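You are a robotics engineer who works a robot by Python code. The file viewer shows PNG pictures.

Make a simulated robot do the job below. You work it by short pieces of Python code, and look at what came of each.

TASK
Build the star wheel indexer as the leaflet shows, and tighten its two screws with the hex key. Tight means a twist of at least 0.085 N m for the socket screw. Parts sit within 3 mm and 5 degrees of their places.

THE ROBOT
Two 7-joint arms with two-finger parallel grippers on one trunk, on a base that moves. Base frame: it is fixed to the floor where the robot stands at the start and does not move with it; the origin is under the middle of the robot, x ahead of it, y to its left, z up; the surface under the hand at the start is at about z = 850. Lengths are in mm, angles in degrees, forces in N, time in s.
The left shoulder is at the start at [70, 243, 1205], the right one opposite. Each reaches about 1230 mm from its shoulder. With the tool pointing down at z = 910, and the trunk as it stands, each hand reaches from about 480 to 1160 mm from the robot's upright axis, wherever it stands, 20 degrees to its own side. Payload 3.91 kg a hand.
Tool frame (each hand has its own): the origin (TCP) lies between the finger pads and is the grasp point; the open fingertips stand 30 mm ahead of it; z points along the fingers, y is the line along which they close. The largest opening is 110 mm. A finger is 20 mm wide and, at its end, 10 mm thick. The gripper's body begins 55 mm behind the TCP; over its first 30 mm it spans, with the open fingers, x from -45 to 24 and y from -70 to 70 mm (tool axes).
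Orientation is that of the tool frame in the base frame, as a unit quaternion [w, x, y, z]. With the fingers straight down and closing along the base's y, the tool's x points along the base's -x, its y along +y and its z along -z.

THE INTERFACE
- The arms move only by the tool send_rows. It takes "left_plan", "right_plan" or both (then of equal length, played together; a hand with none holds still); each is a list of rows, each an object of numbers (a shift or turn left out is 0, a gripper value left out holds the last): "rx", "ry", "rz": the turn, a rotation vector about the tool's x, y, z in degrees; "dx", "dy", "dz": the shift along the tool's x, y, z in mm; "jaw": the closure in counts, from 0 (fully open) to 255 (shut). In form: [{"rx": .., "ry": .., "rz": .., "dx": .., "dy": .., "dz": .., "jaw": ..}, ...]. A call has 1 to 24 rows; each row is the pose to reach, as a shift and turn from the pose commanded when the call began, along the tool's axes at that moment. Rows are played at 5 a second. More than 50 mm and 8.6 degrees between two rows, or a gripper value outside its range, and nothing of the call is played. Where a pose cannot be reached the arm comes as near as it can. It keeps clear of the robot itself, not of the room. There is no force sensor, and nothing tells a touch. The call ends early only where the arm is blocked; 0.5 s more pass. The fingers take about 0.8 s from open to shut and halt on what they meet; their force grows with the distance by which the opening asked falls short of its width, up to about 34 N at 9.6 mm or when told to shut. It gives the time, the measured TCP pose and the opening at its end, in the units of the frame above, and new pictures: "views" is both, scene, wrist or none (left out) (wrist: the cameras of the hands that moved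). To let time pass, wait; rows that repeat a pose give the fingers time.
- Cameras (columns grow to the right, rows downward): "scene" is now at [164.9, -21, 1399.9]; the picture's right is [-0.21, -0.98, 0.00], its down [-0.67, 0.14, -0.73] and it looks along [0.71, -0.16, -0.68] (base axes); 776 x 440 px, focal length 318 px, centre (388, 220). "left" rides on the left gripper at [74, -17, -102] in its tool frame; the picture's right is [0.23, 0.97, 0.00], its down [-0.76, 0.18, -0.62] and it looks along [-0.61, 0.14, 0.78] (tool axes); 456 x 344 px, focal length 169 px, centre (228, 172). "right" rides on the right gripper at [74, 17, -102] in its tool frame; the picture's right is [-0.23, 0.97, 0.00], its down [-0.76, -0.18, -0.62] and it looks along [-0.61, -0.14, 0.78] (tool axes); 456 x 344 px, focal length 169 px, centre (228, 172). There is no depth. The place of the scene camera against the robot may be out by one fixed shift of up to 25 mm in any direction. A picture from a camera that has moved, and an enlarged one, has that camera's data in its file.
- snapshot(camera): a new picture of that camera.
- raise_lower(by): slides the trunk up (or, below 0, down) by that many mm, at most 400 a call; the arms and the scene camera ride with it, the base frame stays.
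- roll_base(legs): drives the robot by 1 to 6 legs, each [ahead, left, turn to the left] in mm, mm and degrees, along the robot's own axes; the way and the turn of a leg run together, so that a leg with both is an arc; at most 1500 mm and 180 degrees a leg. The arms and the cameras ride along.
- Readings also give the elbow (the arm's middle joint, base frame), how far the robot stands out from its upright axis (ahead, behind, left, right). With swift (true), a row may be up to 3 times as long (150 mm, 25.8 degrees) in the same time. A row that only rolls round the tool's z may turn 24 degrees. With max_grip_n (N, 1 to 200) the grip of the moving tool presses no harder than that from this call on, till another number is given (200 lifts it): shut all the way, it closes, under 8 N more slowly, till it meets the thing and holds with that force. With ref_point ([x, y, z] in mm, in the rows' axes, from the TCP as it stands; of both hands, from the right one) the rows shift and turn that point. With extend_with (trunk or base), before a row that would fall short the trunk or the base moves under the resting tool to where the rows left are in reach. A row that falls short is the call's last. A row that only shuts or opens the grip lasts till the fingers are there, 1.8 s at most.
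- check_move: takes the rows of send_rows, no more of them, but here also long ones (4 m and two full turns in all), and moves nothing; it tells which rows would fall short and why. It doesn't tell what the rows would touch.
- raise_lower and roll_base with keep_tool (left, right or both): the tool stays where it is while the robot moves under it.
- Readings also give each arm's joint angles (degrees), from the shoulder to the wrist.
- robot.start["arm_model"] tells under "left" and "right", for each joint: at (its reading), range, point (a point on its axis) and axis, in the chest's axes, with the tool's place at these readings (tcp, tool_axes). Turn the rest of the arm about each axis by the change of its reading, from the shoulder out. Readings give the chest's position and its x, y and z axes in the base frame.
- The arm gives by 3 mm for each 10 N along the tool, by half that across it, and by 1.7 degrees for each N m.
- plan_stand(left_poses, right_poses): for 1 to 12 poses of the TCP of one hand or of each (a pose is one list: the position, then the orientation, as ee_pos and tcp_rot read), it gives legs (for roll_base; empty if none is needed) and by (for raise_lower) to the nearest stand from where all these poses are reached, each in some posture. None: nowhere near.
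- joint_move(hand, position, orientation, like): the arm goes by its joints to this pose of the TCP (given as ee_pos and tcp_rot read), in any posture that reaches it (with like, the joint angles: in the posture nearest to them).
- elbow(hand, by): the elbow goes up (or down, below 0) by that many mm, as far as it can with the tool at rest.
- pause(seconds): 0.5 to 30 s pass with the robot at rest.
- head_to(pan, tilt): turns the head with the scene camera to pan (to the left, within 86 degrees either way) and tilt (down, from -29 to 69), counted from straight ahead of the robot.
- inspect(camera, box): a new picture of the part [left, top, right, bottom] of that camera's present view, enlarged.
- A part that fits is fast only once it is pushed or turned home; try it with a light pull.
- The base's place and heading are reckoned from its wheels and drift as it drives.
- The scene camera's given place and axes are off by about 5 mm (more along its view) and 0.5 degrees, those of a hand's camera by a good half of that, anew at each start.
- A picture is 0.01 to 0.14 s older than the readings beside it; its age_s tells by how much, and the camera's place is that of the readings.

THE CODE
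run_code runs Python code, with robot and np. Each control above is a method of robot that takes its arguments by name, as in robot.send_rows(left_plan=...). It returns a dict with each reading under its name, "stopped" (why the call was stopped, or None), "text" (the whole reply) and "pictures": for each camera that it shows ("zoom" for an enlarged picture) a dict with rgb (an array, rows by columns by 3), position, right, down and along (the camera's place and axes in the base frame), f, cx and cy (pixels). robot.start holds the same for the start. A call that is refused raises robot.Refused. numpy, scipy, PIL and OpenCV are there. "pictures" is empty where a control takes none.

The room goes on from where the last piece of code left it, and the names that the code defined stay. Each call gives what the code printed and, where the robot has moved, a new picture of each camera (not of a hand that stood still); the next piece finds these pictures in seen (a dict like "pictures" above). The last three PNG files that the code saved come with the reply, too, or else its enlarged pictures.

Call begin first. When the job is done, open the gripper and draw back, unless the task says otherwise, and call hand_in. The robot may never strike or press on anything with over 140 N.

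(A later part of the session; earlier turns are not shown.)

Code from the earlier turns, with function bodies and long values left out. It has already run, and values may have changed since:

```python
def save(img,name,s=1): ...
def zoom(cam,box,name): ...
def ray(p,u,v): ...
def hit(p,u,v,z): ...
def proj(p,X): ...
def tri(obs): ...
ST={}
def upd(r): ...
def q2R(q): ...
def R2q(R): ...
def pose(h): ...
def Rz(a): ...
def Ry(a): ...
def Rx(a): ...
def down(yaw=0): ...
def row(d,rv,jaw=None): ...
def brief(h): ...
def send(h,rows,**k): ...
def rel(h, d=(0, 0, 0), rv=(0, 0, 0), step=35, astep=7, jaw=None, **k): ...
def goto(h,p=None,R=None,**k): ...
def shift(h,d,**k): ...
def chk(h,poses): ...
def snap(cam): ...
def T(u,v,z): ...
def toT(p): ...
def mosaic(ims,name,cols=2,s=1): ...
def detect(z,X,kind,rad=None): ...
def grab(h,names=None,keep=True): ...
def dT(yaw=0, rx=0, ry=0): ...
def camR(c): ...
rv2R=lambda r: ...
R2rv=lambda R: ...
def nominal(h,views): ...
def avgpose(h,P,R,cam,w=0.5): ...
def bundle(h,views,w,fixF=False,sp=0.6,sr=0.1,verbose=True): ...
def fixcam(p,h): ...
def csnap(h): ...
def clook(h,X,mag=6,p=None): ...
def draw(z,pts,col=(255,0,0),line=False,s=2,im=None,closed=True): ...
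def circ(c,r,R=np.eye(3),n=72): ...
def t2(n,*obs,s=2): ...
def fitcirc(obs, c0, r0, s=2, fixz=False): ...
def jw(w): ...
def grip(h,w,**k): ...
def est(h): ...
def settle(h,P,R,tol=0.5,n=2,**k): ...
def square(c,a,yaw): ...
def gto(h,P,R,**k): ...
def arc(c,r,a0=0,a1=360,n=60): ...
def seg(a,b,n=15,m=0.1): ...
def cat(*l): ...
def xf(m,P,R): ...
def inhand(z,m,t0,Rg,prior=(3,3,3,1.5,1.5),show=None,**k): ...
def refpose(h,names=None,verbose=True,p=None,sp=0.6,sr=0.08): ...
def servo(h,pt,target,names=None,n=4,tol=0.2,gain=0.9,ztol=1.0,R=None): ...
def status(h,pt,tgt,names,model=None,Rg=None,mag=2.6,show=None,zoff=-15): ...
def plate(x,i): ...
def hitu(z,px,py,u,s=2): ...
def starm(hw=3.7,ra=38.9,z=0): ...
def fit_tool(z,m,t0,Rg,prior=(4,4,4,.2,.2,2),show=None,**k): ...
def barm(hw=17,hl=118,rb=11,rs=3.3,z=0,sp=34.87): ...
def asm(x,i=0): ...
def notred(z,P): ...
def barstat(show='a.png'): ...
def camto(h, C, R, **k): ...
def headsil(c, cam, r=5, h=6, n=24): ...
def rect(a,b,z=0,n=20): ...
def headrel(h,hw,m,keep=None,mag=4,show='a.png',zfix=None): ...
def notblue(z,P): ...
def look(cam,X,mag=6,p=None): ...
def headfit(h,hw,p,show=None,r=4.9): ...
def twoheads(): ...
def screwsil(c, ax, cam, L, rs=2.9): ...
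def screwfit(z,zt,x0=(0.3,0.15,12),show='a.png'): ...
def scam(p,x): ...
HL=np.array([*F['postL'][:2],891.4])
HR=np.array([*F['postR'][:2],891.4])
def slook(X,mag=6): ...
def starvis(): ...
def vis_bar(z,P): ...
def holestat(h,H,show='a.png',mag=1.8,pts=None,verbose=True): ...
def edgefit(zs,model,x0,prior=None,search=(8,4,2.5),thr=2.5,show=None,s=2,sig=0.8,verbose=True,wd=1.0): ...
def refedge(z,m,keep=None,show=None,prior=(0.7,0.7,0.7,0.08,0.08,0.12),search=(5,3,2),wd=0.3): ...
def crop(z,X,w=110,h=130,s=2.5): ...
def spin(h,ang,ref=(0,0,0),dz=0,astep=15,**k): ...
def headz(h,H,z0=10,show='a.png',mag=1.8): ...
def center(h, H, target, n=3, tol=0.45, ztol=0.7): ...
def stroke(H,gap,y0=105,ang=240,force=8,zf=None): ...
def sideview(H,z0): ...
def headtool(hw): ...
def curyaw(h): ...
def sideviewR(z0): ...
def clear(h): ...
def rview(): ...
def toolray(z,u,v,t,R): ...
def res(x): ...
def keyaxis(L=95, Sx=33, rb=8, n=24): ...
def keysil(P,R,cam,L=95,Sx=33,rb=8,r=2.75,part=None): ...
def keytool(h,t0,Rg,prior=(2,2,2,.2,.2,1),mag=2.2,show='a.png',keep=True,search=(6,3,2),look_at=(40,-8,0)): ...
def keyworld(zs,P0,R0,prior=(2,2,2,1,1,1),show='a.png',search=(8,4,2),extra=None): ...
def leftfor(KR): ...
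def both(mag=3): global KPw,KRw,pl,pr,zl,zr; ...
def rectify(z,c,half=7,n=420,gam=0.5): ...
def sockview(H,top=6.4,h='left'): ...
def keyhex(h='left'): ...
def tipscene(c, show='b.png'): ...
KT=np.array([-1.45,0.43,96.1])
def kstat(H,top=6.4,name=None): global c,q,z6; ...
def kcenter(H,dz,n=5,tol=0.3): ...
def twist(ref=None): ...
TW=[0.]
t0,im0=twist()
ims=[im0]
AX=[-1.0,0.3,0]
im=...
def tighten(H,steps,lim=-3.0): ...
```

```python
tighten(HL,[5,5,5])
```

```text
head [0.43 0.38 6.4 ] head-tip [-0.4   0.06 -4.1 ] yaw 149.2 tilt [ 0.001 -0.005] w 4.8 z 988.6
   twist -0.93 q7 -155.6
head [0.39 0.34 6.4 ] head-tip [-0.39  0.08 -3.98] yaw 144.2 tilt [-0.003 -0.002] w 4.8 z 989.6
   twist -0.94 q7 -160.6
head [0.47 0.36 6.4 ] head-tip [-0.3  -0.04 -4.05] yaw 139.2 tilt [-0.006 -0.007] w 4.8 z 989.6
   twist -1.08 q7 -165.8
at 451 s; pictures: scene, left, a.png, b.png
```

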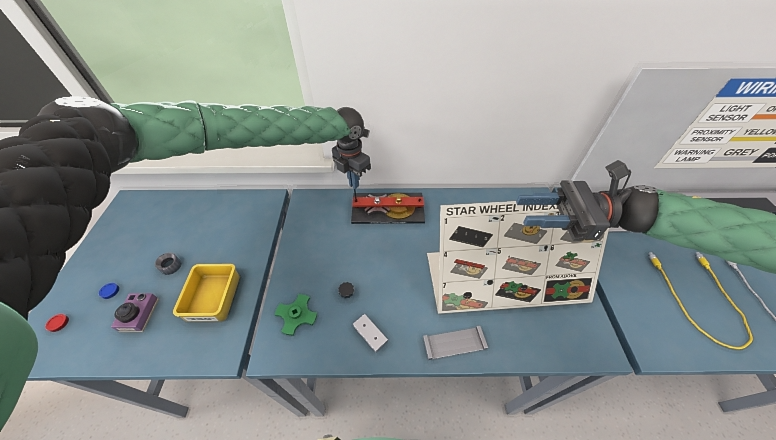

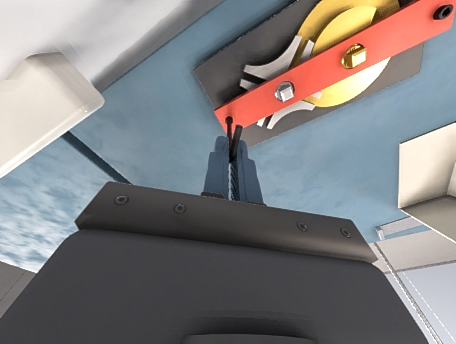

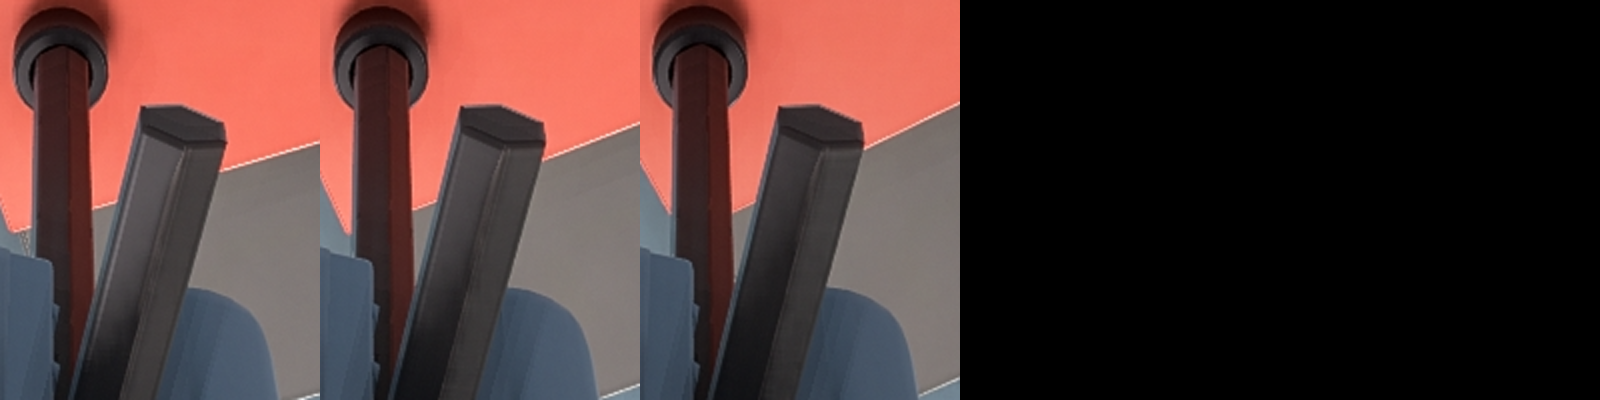

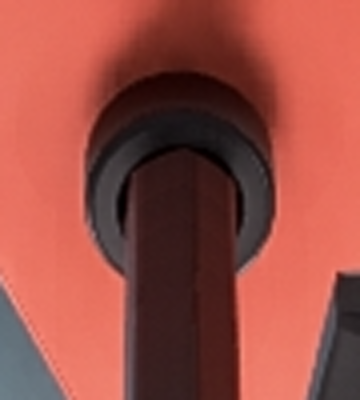

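```python
spin('left',-3,AX); t,_=twist(); print('twist',t)
rel('left',(0,0,-24),step=4); t,_=twist(); print('twist',t)
def ktip():
    # the key's tip in the tool frame, from its outline
    p=csnap('left'); z=clook('left',p['P']+p['R']@KT,6,p)
    def mod(x,i):
        c=np.array([x[0],x[1],KT[2]]); vs=[c+2.887*np.array([np.cos(a),np.sin(a),0]) for a in np.radians([-120,-60,0,60])]
        up=np.array([0,0,-22.])+(np.array([-0.7,0.3,0])-c*[1,1,0])*22/90
        m=cat(seg(vs[1],vs[2],6,0.15),seg(vs[2],vs[3],6,0.15),seg(vs[0],vs[0]+up,10),seg(vs[3],vs[3]+up,10)); return xf(m,p['P'],p['R'])
    x=edgefit([z],mod,KT[:2],search=(6,3,2),verbose=False); print('tip',x.round(2)); return x
KT[:2]=ktip()
RE=[]
spin('left',-130,astep=15); q,z6,c=sockview(HL,6.0); RE.append(rectify(z6,c))
spin('left',-90,astep=15); q,z6,c=sockview(HL,6.0); RE.append(rectify(z6,c))
spin('left',-60,astep=15); q,z6,c=sockview(HL,6.0); RE.append(rectify(z6,c)); print(curyaw('left'))
mosaic(RE,'b.png',cols=3)
```

```text
twist -0.06251234607632579
twist 0.2390864901314473
tip [-2.01  0.4 ]
corr [-0.39 -0.29 -0.06] head [0.27 0.39 6.  ] in tool [ -0.13  -1.61 115.1 ]
corr [0.14 0.21 0.03] head [-0.06  0.32  6.  ] in tool [  1.11   0.35 114.8 ]
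corr [-0.19 -1.05 -0.17] head [0.21 0.52 6.  ] in tool [ -0.43   1.56 116.1 ]
62.34844187933928
at 458 s; pictures: scene, left, b.png
```

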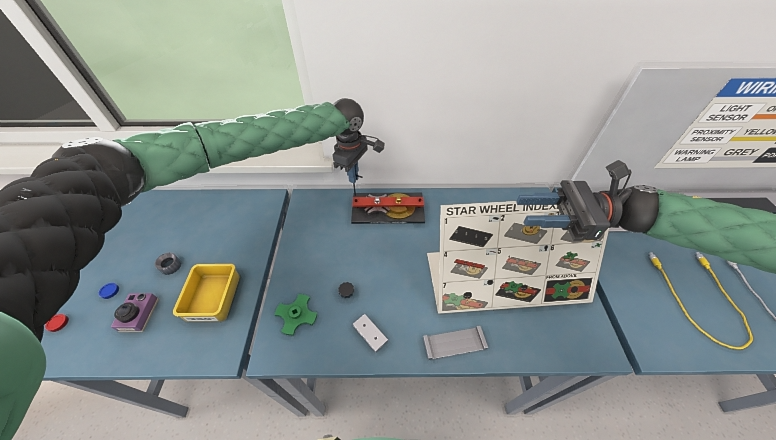

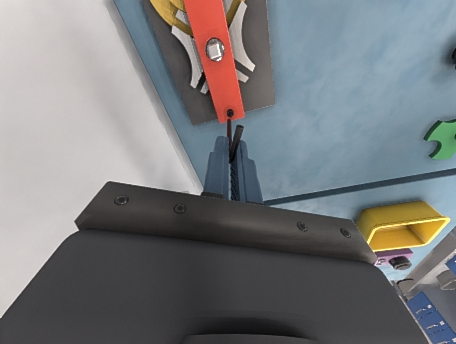

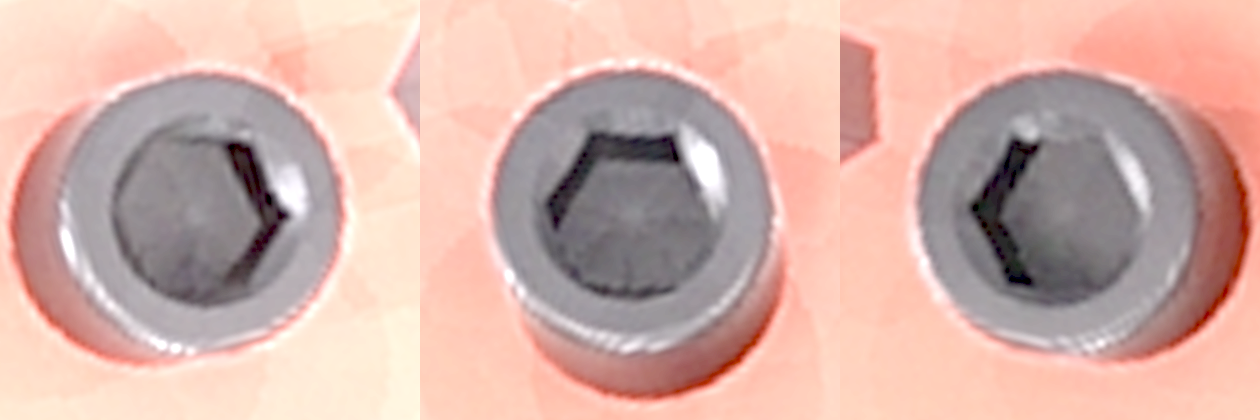

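```python
def engage(H,yaw,top=6.0):
    global AX
    spin('left',curyaw('left')-yaw,KT*[1,1,0],astep=15)
    def ks(): return kstat(H,top)
    e,im=ks(); rel('left',(e-[0,0,5])*[0.6,0.6,1],step=6)
    for i in range(7):
        e,im=ks(); d=e-[0,0,2.0]
        if np.linalg.norm(d[:2])<0.42 and abs(d[2])<1.2: break
        d=np.sign(d)*np.maximum(abs(d)-0.6,abs(d)*0.3); rel('left',d,step=6)
    ims=[im]; z0=e[2]; tot=0
    for i in range(6):
        rel('left',(0,0,1.3)); tot+=1.3; e,im=ks(); ims.append(im)
        lag=e[2]-(z0-tot)
        if e[2]<-3.0 or lag>2.0: break
    mosaic(ims[-4:],'a.png',cols=4); AX=[(KT[0]-0.7)/2,0.3,0]
    return e
e=engage(HL,26)
```

```text
head [0.27 0.48 6.  ] head-tip [ 2.21 -0.09 19.54] yaw 25.8 tilt [ 0.    -0.001] w 4.8 z 1012.4
head [0.31 0.44 6.  ] head-tip [ 0.38 -0.2   4.85] yaw 26.0 tilt [ 0.    -0.001] w 4.8 z 998.7
head [0.25 0.25 6.  ] head-tip [ 0.64 -0.2   1.69] yaw 26.0 tilt [ 0.001 -0.001] w 4.8 z 995.7
head [0.23 0.26 6.  ] head-tip [ 0.58 -0.13  1.87] yaw 26.0 tilt [ 0.001 -0.001] w 4.8 z 995.9
head [0.27 0.47 6.  ] head-tip [-0.43 -0.38  2.86] yaw 26.0 tilt [ 0.001 -0.002] w 4.8 z 996.8
head [0.24 0.49 6.  ] head-tip [-0.34 -0.48  2.93] yaw 26.0 tilt [ 0.001 -0.002] w 4.8 z 996.8
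head [0.28 0.42 6.  ] head-tip [0.93 0.02 2.06] yaw 26.0 tilt [ 0.    -0.002] w 4.8 z 997.1
head [0.25 0.27 6.  ] head-tip [ 0.75 -0.04  2.1 ] yaw 26.0 tilt [ 0.001 -0.002] w 4.8 z 995.0
head [0.31 0.39 6.  ] head-tip [ 0.14 -0.23  1.11] yaw 26.0 tilt [ 0.001 -0.002] w 4.8 z 994.1
head [0.23 0.44 6.  ] head-tip [ 0.22 -0.13  0.62] yaw 26.0 tilt [ 0.    -0.002] w 4.8 z 994.4
head [0.2  0.34 6.  ] head-tip [ 0.05 -0.21 -1.55] yaw 26.0 tilt [ 0.    -0.002] w 4.8 z 991.4
head [0.2  0.55 6.  ] head-tip [-0.12 -0.1  -1.71] yaw 26.0 tilt [ 0.001 -0.002] w 4.8 z 992.9
head [0.28 0.42 6.  ] head-tip [-0.14 -0.13 -3.47] yaw 26.0 tilt [-0.    -0.001] w 4.8 z 989.9
at 466 s; pictures: scene, left, a.png
```

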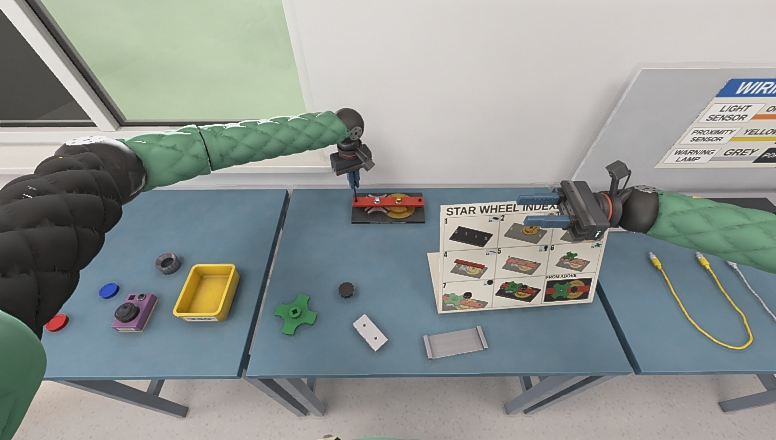

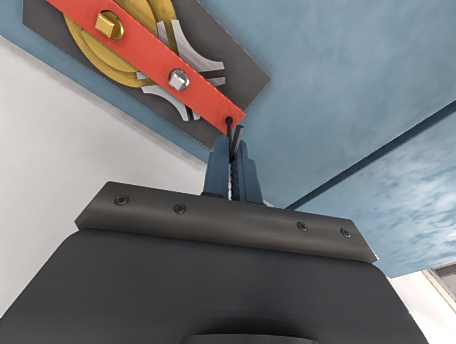

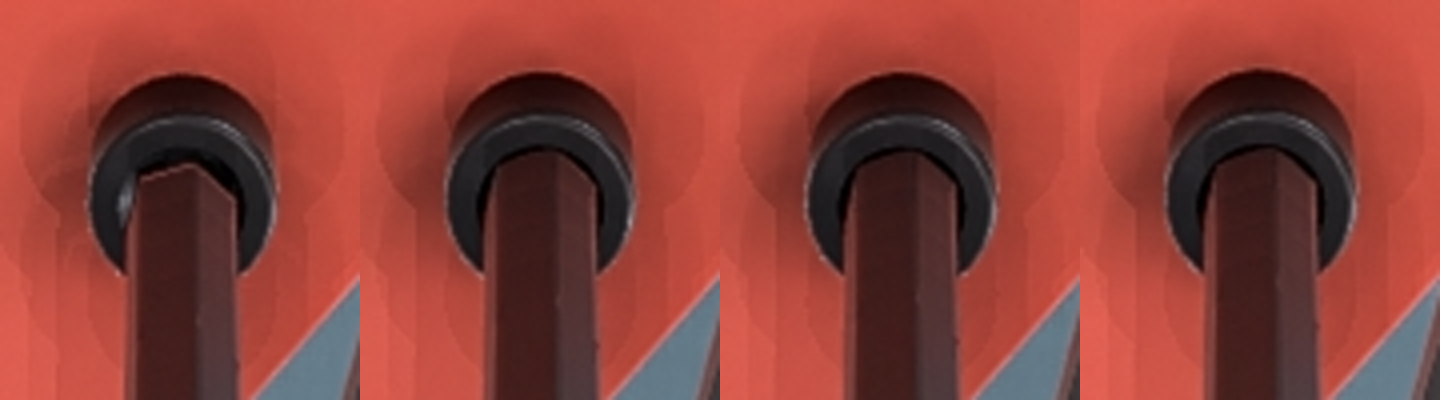

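```python
rel('left',(0,0,0.6))
def tighten(H,steps,lim=-3.0,top=6.0):
    ims=[]
    for a in steps:
        r=spin('left',a,AX,dz=a/360,astep=7); e,im=kstat(H,top); t,im2=twist(); print('   twist',round(t,2),'q7',ST['left_joint angles'][6]); ims.append(im2)
        if t<lim or ST['left_width']>5.4 or r['stopped'] or e[2]>-1.5: break
    mosaic(ims[-5:],'a.png',cols=5); save(im,'b.png')
print(twist()[0])
tighten(HL,[6]*7)
```

```text
-0.054892490391113005
head [0.31 0.39 6.  ] head-tip [-0.06 -0.02 -3.73] yaw 20.0 tilt [-0.002  0.002] w 4.8 z 989.9
   twist 0.09 q7 73.9
head [0.33 0.51 6.  ] head-tip [-0.32 -0.14 -3.67] yaw 14.1 tilt [-0.008 -0.001] w 4.8 z 989.9
   twist -1.12 q7 68.1
head [0.23 0.54 6.  ] head-tip [-0.28 -0.23 -3.55] yaw 8.1 tilt [-0.008 -0.003] w 4.9 z 989.9
   twist -1.58 q7 62.0
head [0.26 0.42 6.  ] head-tip [-0.06 -0.38 -3.84] yaw 2.3 tilt [-0.004  0.003] w 4.9 z 989.9
   twist -1.84 q7 56.5
head [0.29 0.27 6.  ] head-tip [ 0.17 -0.44 -4.06] yaw -3.9 tilt [-0.002  0.002] w 4.9 z 989.7
   twist -2.14 q7 50.4
head [0.26 0.47 6.  ] head-tip [-0.05 -0.38 -3.44] yaw -10.0 tilt [-0.004  0.006] w 4.9 z 989.7
   twist -2.38 q7 44.4
head [0.43 0.32 6.  ] head-tip [ 0.19 -0.17 -3.71] yaw -15.6 tilt [-0.002  0.001] w 5.1 z 989.7
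   twist -3.01 q7 38.8
at 470 s; pictures: scene, left, a.png, b.png
```

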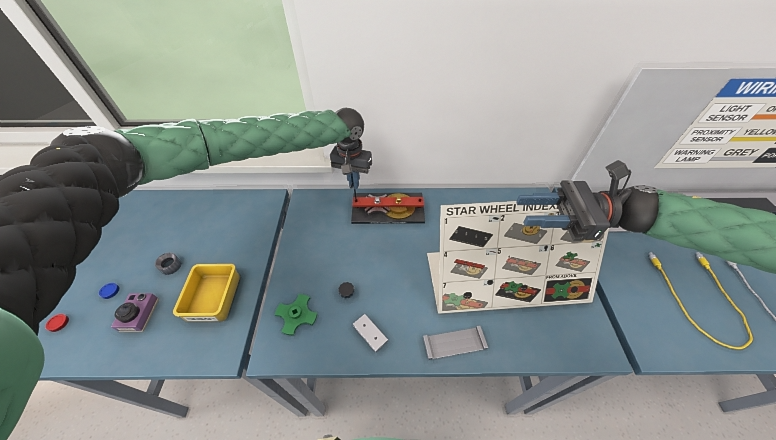

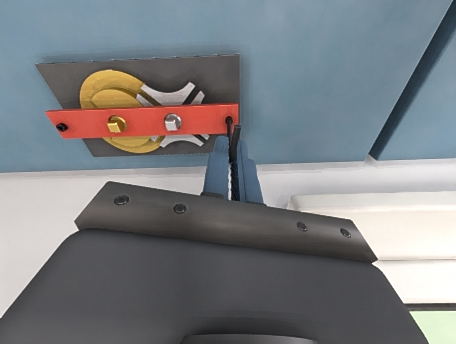

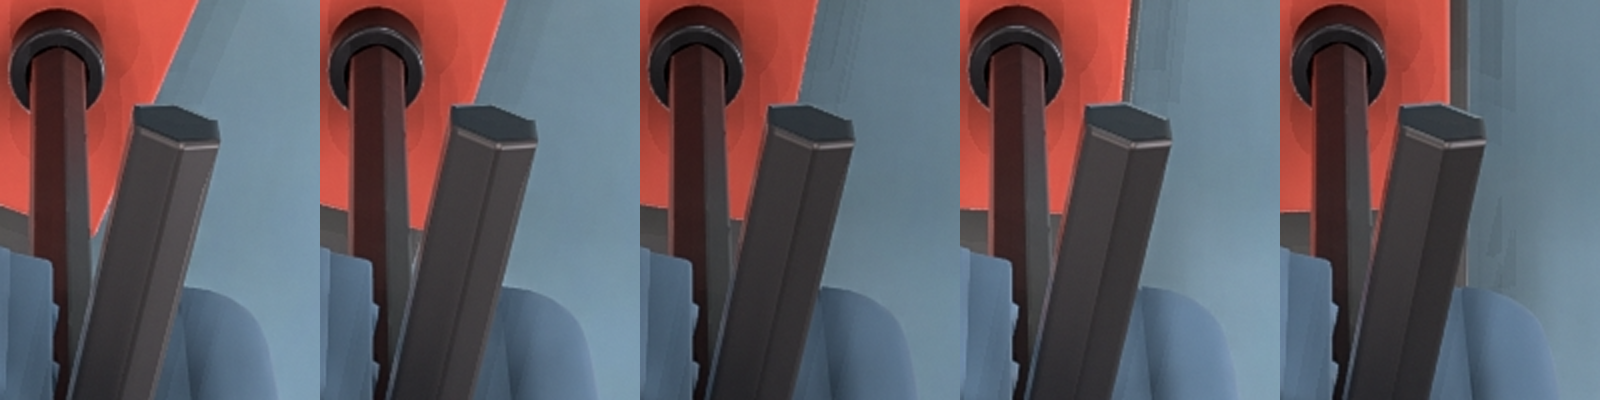

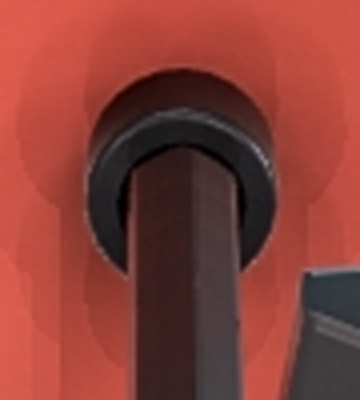

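```python
grip('left',0,max_grip_n=14); t,_=twist(); print('twist',t,ST['left_width'])
ims=[]
for a in (3,3):
    spin('left',a,AX); e,im=kstat(HL,6.0); t,im2=twist(); print('   twist',round(t,2)); ims.append(im2)
mosaic(ims,'a.png',cols=2)
```

```text
twist -3.142241707100372 5.1
head [0.22 0.52 6.  ] head-tip [-0.11 -0.79 -3.71] yaw -18.9 tilt [-0.002  0.002] w 5.1 z 989.6
   twist -5.22
head [0.29 0.38 6.  ] head-tip [-0.14 -0.95 -4.  ] yaw -21.5 tilt [-0.003  0.006] w 5.8 z 989.6
   twist -7.01
at 472 s; pictures: scene, left, a.png
```

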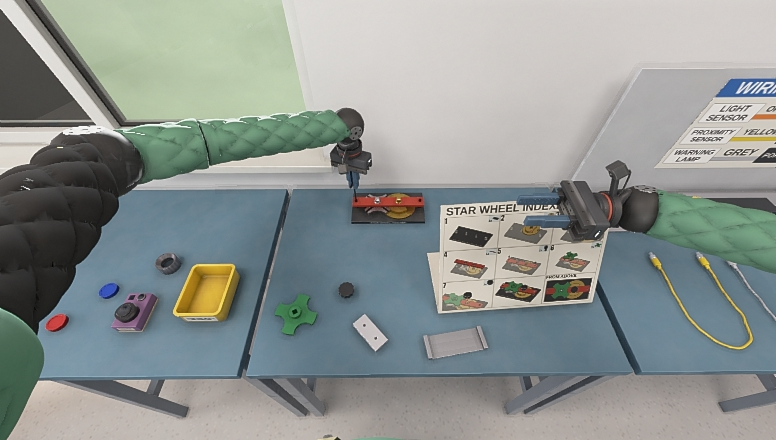

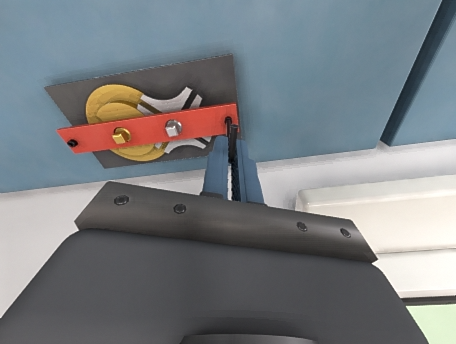

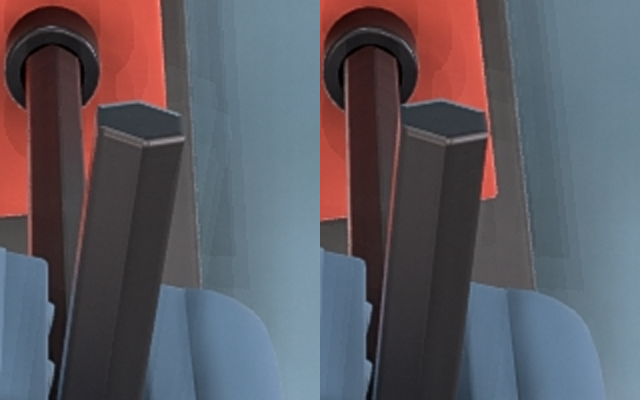

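```python
spin('left',-9.5,AX,astep=4); grip('left',0,max_grip_n=20); TW[0]=-1; t,_=twist(); print('twist',t,ST['left_width'])
if t<-0.8: spin('left',-2.5,AX); t,_=twist(); print('twist',t,ST['left_width'])
rel('left',(0,0,-26),step=4); t,_=twist(); print('twist',t)
KT[:2]=ktip()
q,z6,c=sockview(HL,6.0); REL=rectify(z6,c)
goto('left',HR+[0,0,6.4+96+24],dT(-10),step=25); print(brief('left')); clear('left')
RE=[REL]
q,z6,c=sockview(HR); RE.append(rectify(z6,c))
spin('left',70,astep=15); q,z6,c=sockview(HR); RE.append(rectify(z6,c))
mosaic(RE,'b.png',cols=3)
```

```text
twist -0.06590211890101959 4.6
twist 0.023900065735932056
tip [-2.18 -0.12]
corr [-0.41 -0.81 -0.33] head [-0.01  0.67  6.  ] in tool [ -1.95   0.34 118.38]
left t=477.3 p=[1066.2 -172.7 1018.9] rpy=[  0.13  -0.09 -20.87] w=4.6 q=[73.1, 9.6, -92.9, 69.1, 75.7, -78.4, 51.3] el=[870.8, 286.1, 1319.6]
left forearm axis to leaflet top 224.0 at 85.0 from wrist; elbow [ 804.  440. 1320.] tcp [1079.8   24.5 1018.9] q [73.1, 9.6, -92.9, 69.1, 75.7, -78.4, 51.3]
corr [-0.45 -0.38  0.03] head [-0.29 -0.27  6.4 ] in tool [  0.54  -1.12 120.65]
corr [ 0.78  0.64 -0.17] head [ 0.38 -0.62  6.4 ] in tool [ -0.25  -1.23 118.85]
at 479 s; pictures: scene, left, b.png
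```

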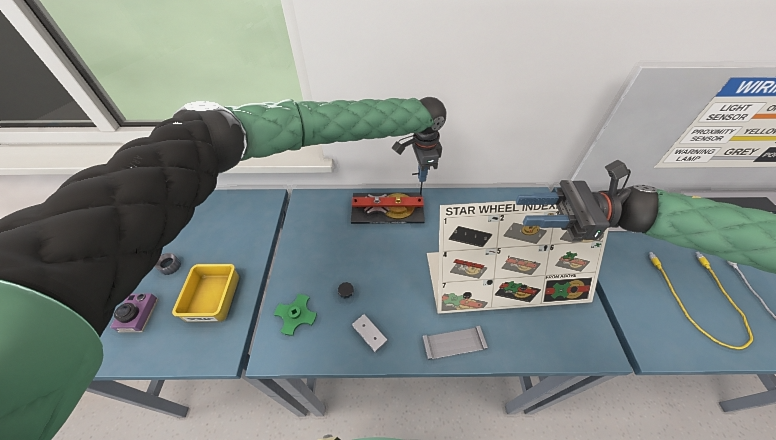

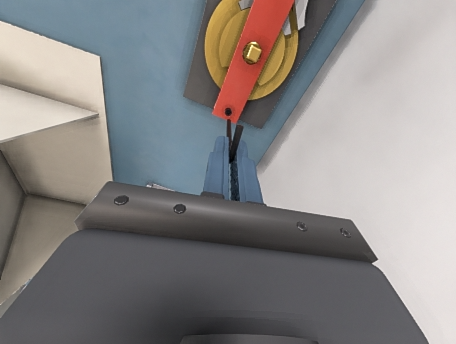

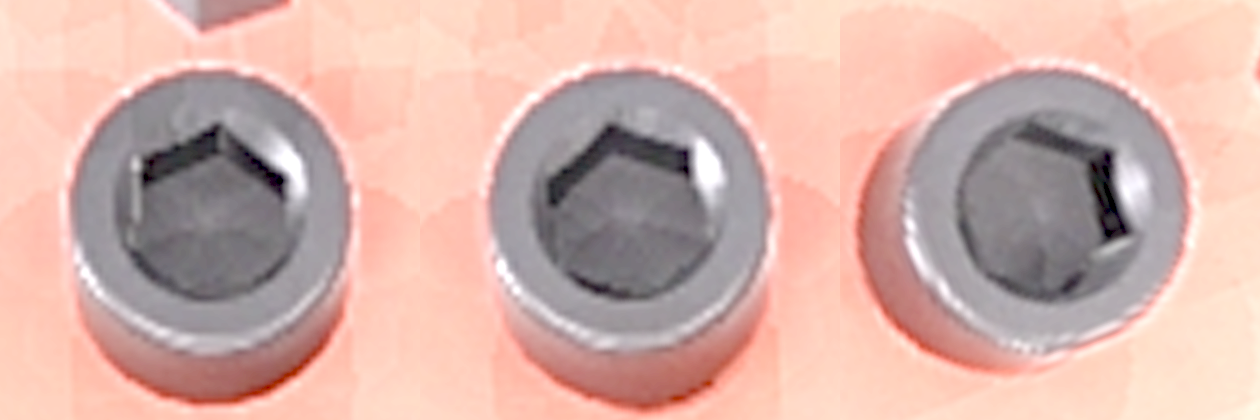

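```python
spin('left',-120,astep=15)
e=engage(HR,71,top=6.6)
```

```text
head [ 0.12 -0.79  6.6 ] head-tip [ 1.89  3.65 22.03] yaw 71.1 tilt [0.006 0.002] w 4.6 z 1016.2
head [-0.02 -0.84  6.6 ] head-tip [0.82 1.05 4.6 ] yaw 71.0 tilt [ 0.006 -0.   ] w 4.6 z 999.5
head [ 0.06 -0.84  6.6 ] head-tip [0.5  0.92 3.67] yaw 71.0 tilt [0.005 0.   ] w 4.6 z 998.0
head [0.47 0.7  6.6 ] head-tip [1.08 0.57 2.49] yaw 71.1 tilt [0.007 0.001] w 4.6 z 996.0
head [-0.08 -0.9   6.6 ] head-tip [-0.17  0.07  1.03] yaw 71.0 tilt [0.005 0.001] w 4.6 z 995.7
head [-0.03 -0.95  6.6 ] head-tip [0.83 0.1  0.53] yaw 71.0 tilt [0.006 0.001] w 4.6 z 995.7
head [ 0.01 -0.97  6.6 ] head-tip [ 0.89  0.31 -0.7 ] yaw 71.0 tilt [0.006 0.001] w 4.6 z 993.7
head [-0.08 -0.93  6.6 ] head-tip [ 0.34 -0.   -2.48] yaw 71.0 tilt [ 0.008 -0.002] w 4.6 z 992.1
head [-0.13 -0.98  6.6 ] head-tip [ 0.44  0.08 -3.54] yaw 71.0 tilt [ 0.005 -0.002] w 4.6 z 990.8
at 486 s; pictures: scene, left, a.png
```

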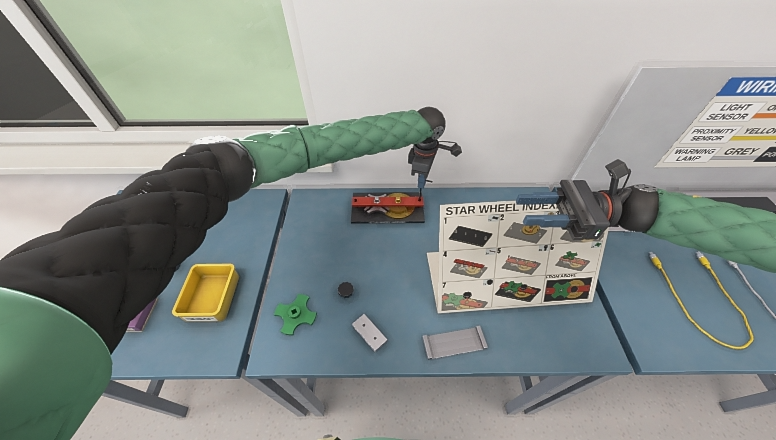

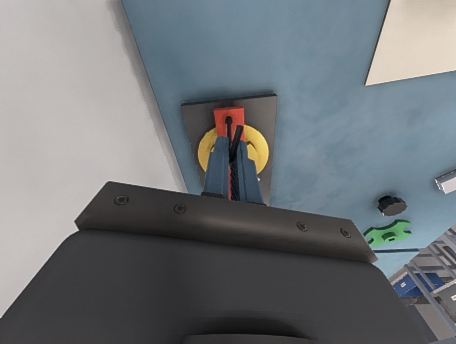

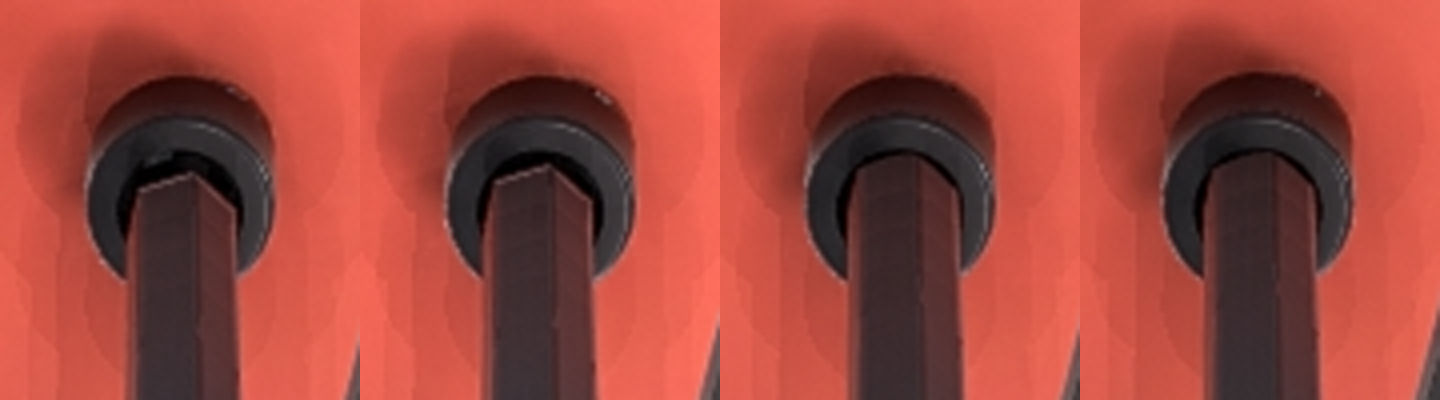

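```python
rel('left',(0,0,0.6)); print(twist()[0])
tighten(HR,[15,15,20,20,20,20,15,15,15,15,15,15,15,15,12,12,12],lim=-2.4,top=6.3)
```

```text
-0.03632915035278417
head [-0.11 -0.76  6.3 ] head-tip [-0.11  0.29 -2.85] yaw 56.1 tilt [-0. -0.] w 4.6 z 990.7
   twist 0.08 q7 116.3
head [0.22 0.17 6.3 ] head-tip [-0.02  0.99 -3.32] yaw 41.3 tilt [ 0.001 -0.001] w 4.6 z 990.7
   twist -0.09 q7 101.4
head [-0.19 -0.77  6.3 ] head-tip [-0.87  1.18 -2.36] yaw 20.8 tilt [0.006 0.003] w 4.6 z 991.8
   twist 0.2 q7 81.9
head [-0.38 -0.2   6.3 ] head-tip [-0.29  1.2  -3.49] yaw 1.0 tilt [-0.002 -0.   ] w 4.6 z 990.6
   twist 0.29 q7 61.9
head [-0.46 -0.3   6.3 ] head-tip [ 0.08  1.09 -3.16] yaw -18.8 tilt [0.004 0.003] w 4.6 z 990.5
   twist 0.19 q7 42.5
head [-0.36 -0.17  6.3 ] head-tip [ 0.33  0.96 -3.3 ] yaw -39.0 tilt [ 0.003 -0.001] w 4.6 z 991.0
   twist 0.22 q7 22.4
head [-0.11 -0.07  6.3 ] head-tip [ 0.81  0.6  -3.58] yaw -54.0 tilt [ 0.006 -0.002] w 4.6 z 991.0
   twist 0.25 q7 7.6
head [-0.38  0.    6.3 ] head-tip [ 0.61  0.76 -3.32] yaw -69.1 tilt [0.007 0.001] w 4.6 z 991.0
   twist 0.26 q7 -7.1
head [0.54 0.54 6.3 ] head-tip [ 0.89  0.72 -3.46] yaw -84.1 tilt [ 0.005 -0.   ] w 4.6 z 991.0
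   twist 0.42 q7 -22.4
head [0.48 0.6  6.3 ] head-tip [ 0.9   0.6  -3.26] yaw -98.8 tilt [ 0.003 -0.003] w 4.6 z 990.5
   twist 0.29 q7 -37.3
head [0.32 0.25 6.3 ] head-tip [ 1.1   0.17 -3.39] yaw -114.1 tilt [-0.002  0.002] w 4.6 z 991.0
   twist 0.19 q7 -52.6
head [0.28 0.15 6.3 ] head-tip [ 1.17  0.09 -3.36] yaw -128.9 tilt [ 0.004 -0.002] w 4.6 z 990.9
   twist 0.09 q7 -67.3
head [0.51 0.17 6.3 ] head-tip [ 1.08  0.13 -3.04] yaw -143.8 tilt [ 0.001 -0.   ] w 4.6 z 990.9
   twist 0.05 q7 -82.1
head [ 0.52 -0.14  6.3 ] head-tip [ 0.76 -0.28 -3.64] yaw -158.9 tilt [-0.004 -0.003] w 4.6 z 990.7
   twist -0.08 q7 -97.5
head [ 0.51 -0.27  6.3 ] head-tip [ 0.75 -0.05 -3.6 ] yaw -171.0 tilt [0.002 0.002] w 4.6 z 990.7
   twist -0.11 q7 -109.3
head [ 0.7 -0.3  6.3] head-tip [ 0.86 -0.25 -3.75] yaw 177.1 tilt [0.002 0.002] w 4.6 z 990.0
   twist 0.03 q7 -121.1
head [ 0.6 -0.3  6.3] head-tip [ 0.68 -0.36 -3.49] yaw 165.1 tilt [ 0.003 -0.004] w 4.6 z 990.0
   twist 0.18 q7 -133.2
at 504 s; pictures: scene, left, a.png, b.png
```

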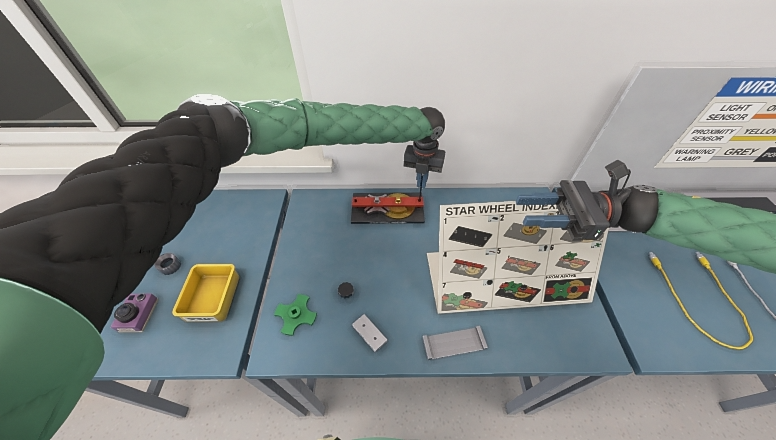

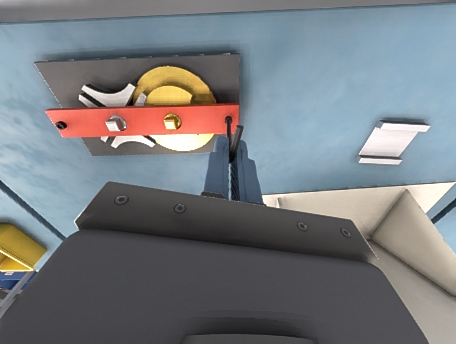

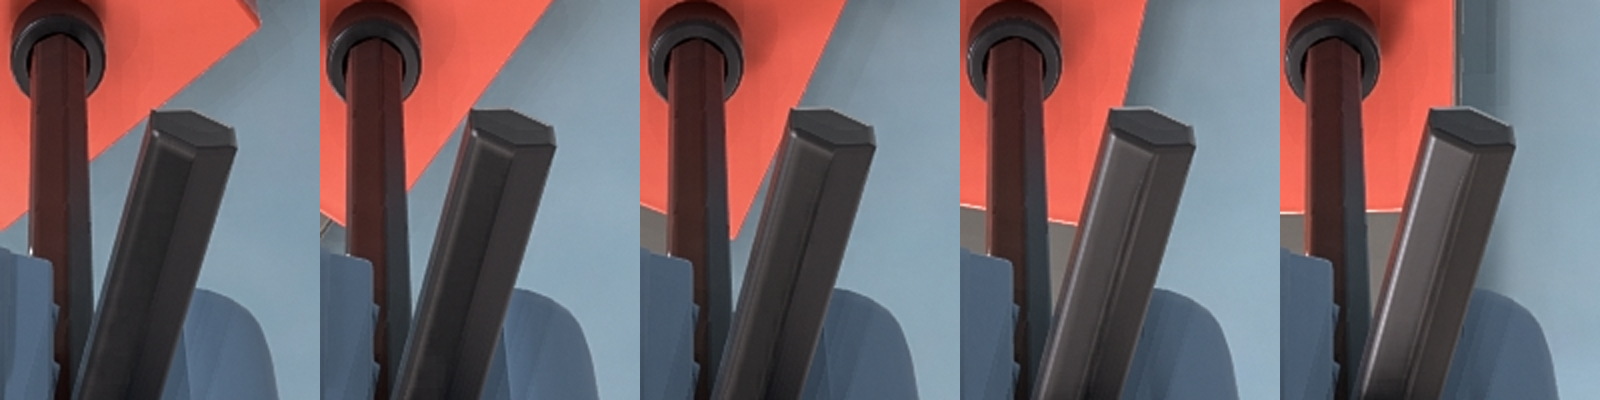

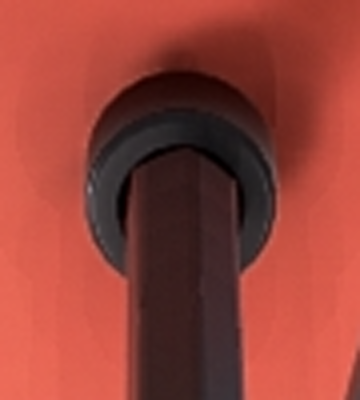

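```python
spin('left',-3,AX); rel('left',(0,0,-24),step=4); print('twist',twist()[0])
KT[:2]=ktip()
RE=[]
spin('left',-110,astep=15); q,z6,c=sockview(HR,6.0); RE.append(rectify(z6,c))
spin('left',-90,astep=15); q,z6,c=sockview(HR,6.0); RE.append(rectify(z6,c))
spin('left',-45,astep=15); q,z6,c=sockview(HR,6.0); RE.append(rectify(z6,c)); print(curyaw('left'))
mosaic(RE,'b.png',cols=3)
```

```text
twist 0.6704159073043535
tip [-1.63 -0.17]
corr [ 0.91  0.53 -0.21] head [ 0.24 -0.36  6.  ] in tool [  0.33  -1.02 116.9 ]
corr [-0.06  0.93  1.01] head [-0.39 -0.58  6.  ] in tool [  0.8    1.47 117.31]
corr [ 0.08 -0.27  0.2 ] head [ 0.22 -0.37  6.  ] in tool [ -0.27   1.38 116.14]
53.06089563731857
at 511 s; pictures: scene, left, b.png
```

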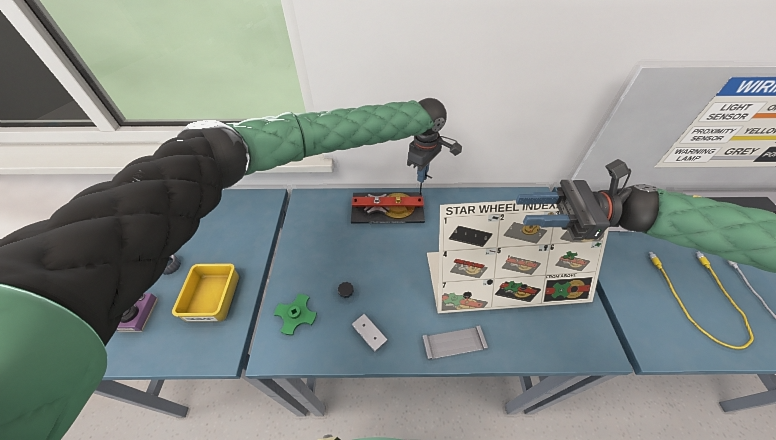

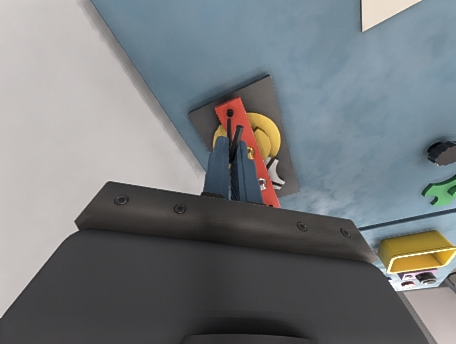

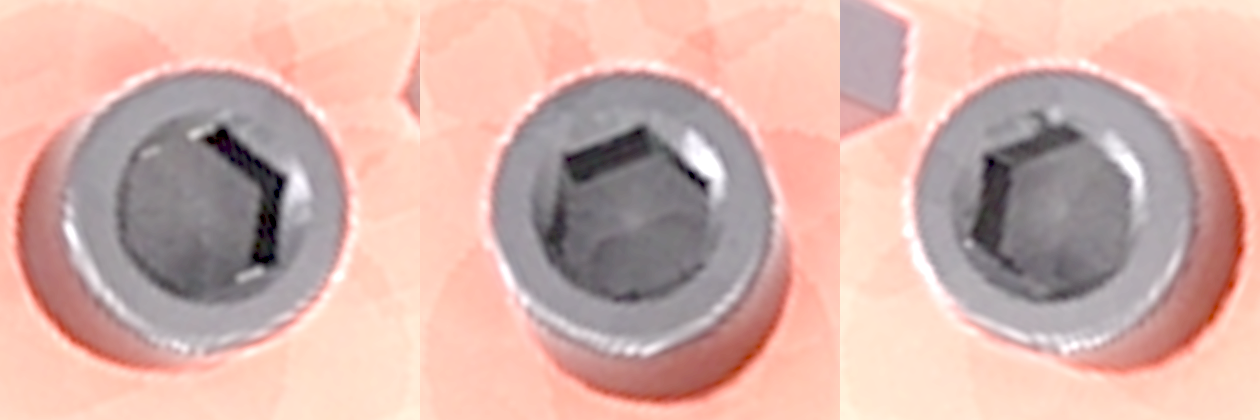

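```python
e=engage(HR,52,top=6.0)
if e[2]<-2.7:
    rel('left',(0,0,0.6)); TW[0]=0; print(twist()[0])
    tighten(HR,[12,10,10,10,10]+[7]*14,lim=-2.7,top=6.0)
```

```text
head [-0.13 -0.39  6.  ] head-tip [ 1.44  2.12 20.18] yaw 52.1 tilt [0.005 0.002] w 4.6 z 1013.7
head [ 0.28 -0.44  6.  ] head-tip [-0.41  0.45  5.13] yaw 52.1 tilt [0.004 0.002] w 4.6 z 998.6
head [ 0.14 -0.07  6.  ] head-tip [0.49 0.45 2.15] yaw 52.1 tilt [0.005 0.002] w 4.6 z 996.6
head [ 0.16 -0.02  6.  ] head-tip [0.45 0.45 2.21] yaw 52.1 tilt [0.005 0.002] w 4.6 z 996.7
head [ 0.15 -0.03  6.  ] head-tip [0.57 0.38 2.27] yaw 52.1 tilt [0.005 0.002] w 4.6 z 996.7
head [ 0.14 -0.19  6.  ] head-tip [-0.01 -0.05  3.98] yaw 52.1 tilt [0.005 0.002] w 4.6 z 997.5
head [-0.04 -0.46  6.  ] head-tip [-0.3  -0.56  2.08] yaw 52.0 tilt [0.004 0.003] w 4.6 z 994.8
head [-0.09 -0.42  6.  ] head-tip [-0.21 -0.66  2.16] yaw 52.0 tilt [0.004 0.002] w 4.6 z 994.9
head [0.1  0.02 6.  ] head-tip [0.55 0.51 0.25] yaw 52.2 tilt [0.005 0.001] w 4.6 z 993.9
head [ 0.13 -0.63  6.  ] head-tip [0.37 0.8  0.  ] yaw 52.1 tilt [0.005 0.002] w 4.6 z 994.0
head [0.52 0.43 6.  ] head-tip [ 0.11  0.25 -1.32] yaw 52.2 tilt [0.005 0.002] w 4.6 z 992.4
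head [ 0.15 -0.47  6.  ] head-tip [-0.07  0.53 -2.85] yaw 52.1 tilt [0.005 0.002] w 4.6 z 989.7
head [ 0.07 -0.37  6.  ] head-tip [ 0.17  0.41 -3.4 ] yaw 52.1 tilt [ 0.001 -0.002] w 4.6 z 989.5
0.017515396780466545
head [0.35 0.13 6.  ] head-tip [ 0.17  0.28 -3.58] yaw 40.1 tilt [ 0.002 -0.006] w 4.6 z 990.0
   twist -0.09 q7 100.4
head [-0.03 -0.01  6.  ] head-tip [ 0.05  0.23 -3.74] yaw 30.2 tilt [ 0.004 -0.   ] w 4.6 z 989.6
   twist -0.02 q7 90.9
head [-0.23 -0.01  6.  ] head-tip [-0.05  0.28 -3.93] yaw 20.1 tilt [0.001 0.002] w 4.6 z 989.6
   twist 0.24 q7 80.8
head [-0.19 -0.49  6.  ] head-tip [-0.35  0.62 -3.26] yaw 9.9 tilt [ 0.008 -0.   ] w 4.6 z 990.2
   twist 0.15 q7 71.2
head [ 0.01 -0.56  6.  ] head-tip [-0.45  0.31 -3.07] yaw -0.0 tilt [ 0.004 -0.001] w 4.6 z 990.2
   twist -0.0 q7 61.1
head [-0.46 -0.5   6.  ] head-tip [-0.54  0.25 -3.48] yaw -7.0 tilt [0.002 0.002] w 4.6 z 989.5
   twist -0.25 q7 54.1
head [-0.39 -0.27  6.  ] head-tip [ 0.02  0.26 -3.77] yaw -13.9 tilt [-0.001  0.001] w 4.6 z 989.9
   twist -0.62 q7 47.0
head [-0.55 -0.37  6.  ] head-tip [-0.05  0.41 -3.53] yaw -20.9 tilt [ 0.006 -0.003] w 4.6 z 989.4
   twist -0.78 q7 40.6
head [-0.57 -0.42  6.  ] head-tip [-0.2   0.3  -3.33] yaw -27.7 tilt [0.006 0.001] w 4.6 z 989.4
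   twist -0.94 q7 33.9
head [-0.59 -0.33  6.  ] head-tip [-0.27  0.22 -3.55] yaw -34.8 tilt [0.008 0.004] w 4.6 z 989.4
   twist -1.29 q7 27.0
head [-0.56 -0.09  6.  ] head-tip [-0.16  0.27 -3.97] yaw -41.9 tilt [0.003 0.002] w 4.7 z 989.4
   twist -1.65 q7 19.5
head [-0.37 -0.26  6.  ] head-tip [-0.13  0.29 -3.76] yaw -48.5 tilt [0.002 0.004] w 4.7 z 989.4
   twist -1.9 q7 12.9
head [ 0.15 -0.32  6.  ] head-tip [ 0.2   0.25 -4.51] yaw -55.7 tilt [0.005 0.003] w 4.9 z 989.4
   twist -2.67 q7 5.8
head [ 0.36 -0.31  6.  ] head-tip [ 0.4   0.24 -4.65] yaw -62.7 tilt [0.006 0.002] w 5.0 z 989.4
   twist -3.14 q7 -1.0
at 527 s; pictures: scene, left, a.png, b.png
```

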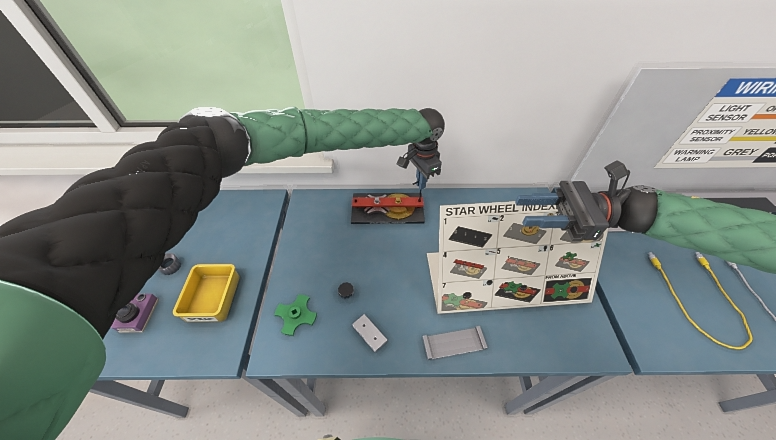

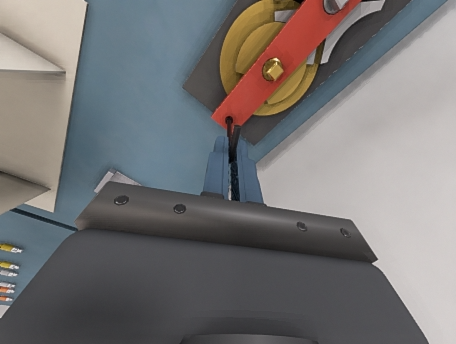

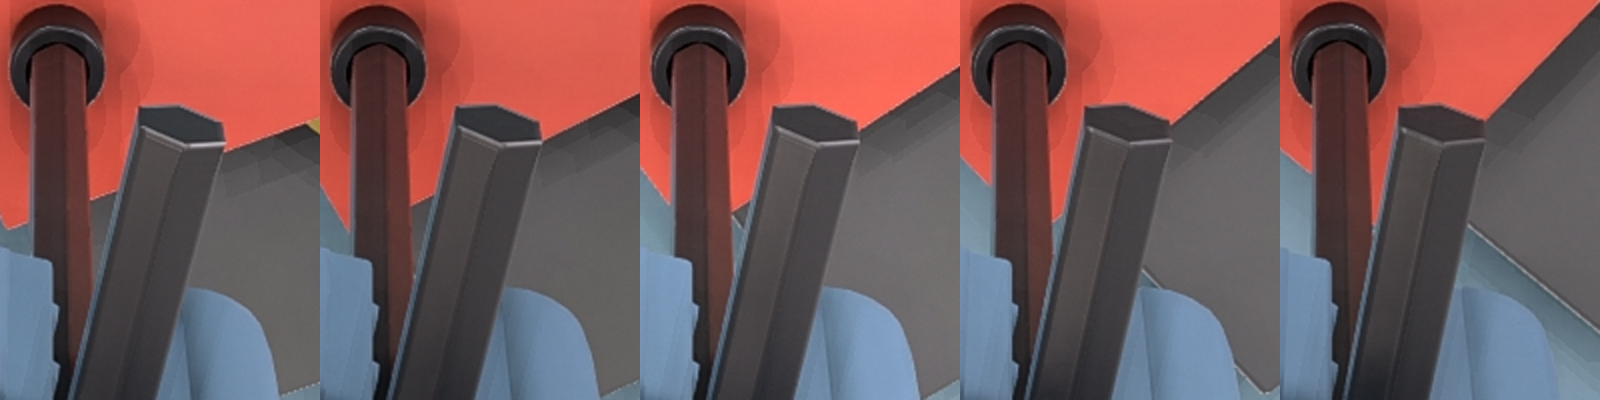

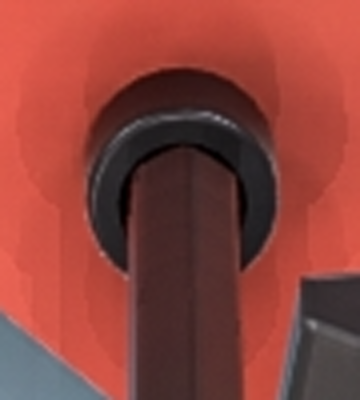

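```python
grip('left',0,max_grip_n=14); t,_=twist(); print('twist',t,ST['left_width'])
ims=[]
for a in (3,3):
    spin('left',a,AX); e,im=kstat(HR,6.0); t,im2=twist(); print('   twist',round(t,2)); ims.append(im2)
spin('left',-9.5,AX,astep=4); grip('left',0,max_grip_n=25); TW[0]=-1; t,_=twist(); print('twist',t,ST['left_width'])
if t<-0.8: spin('left',-2.5,AX); t,_=twist(); print('twist',t,ST['left_width'])
rel('left',(0,0,-26),step=4); t,_=twist(); print('twist',t)
KT[:2]=ktip()
q,z6,c=sockview(HR,6.0); RER=rectify(z6,c); mosaic(ims+[RER],'a.png',cols=3)
```

```text
twist -3.0317045872483632 5.0
head [ 0.5  -0.71  6.  ] head-tip [-0.04  0.47 -3.91] yaw -65.5 tilt [0.006 0.001] w 5.6 z 989.4
   twist -4.97
head [ 0.54 -0.66  6.  ] head-tip [ 0.02  0.42 -4.07] yaw -68.7 tilt [0.008 0.001] w 6.0 z 989.3
   twist -7.4
twist -0.2710712587521812 4.6
twist 0.10517497977417271
tip [-1.3   0.14]
corr [-0.5   0.23 -0.05] head [-0.05 -0.12  6.  ] in tool [ -2.79   0.62 116.44]
at 532 s; pictures: scene, left, a.png
```

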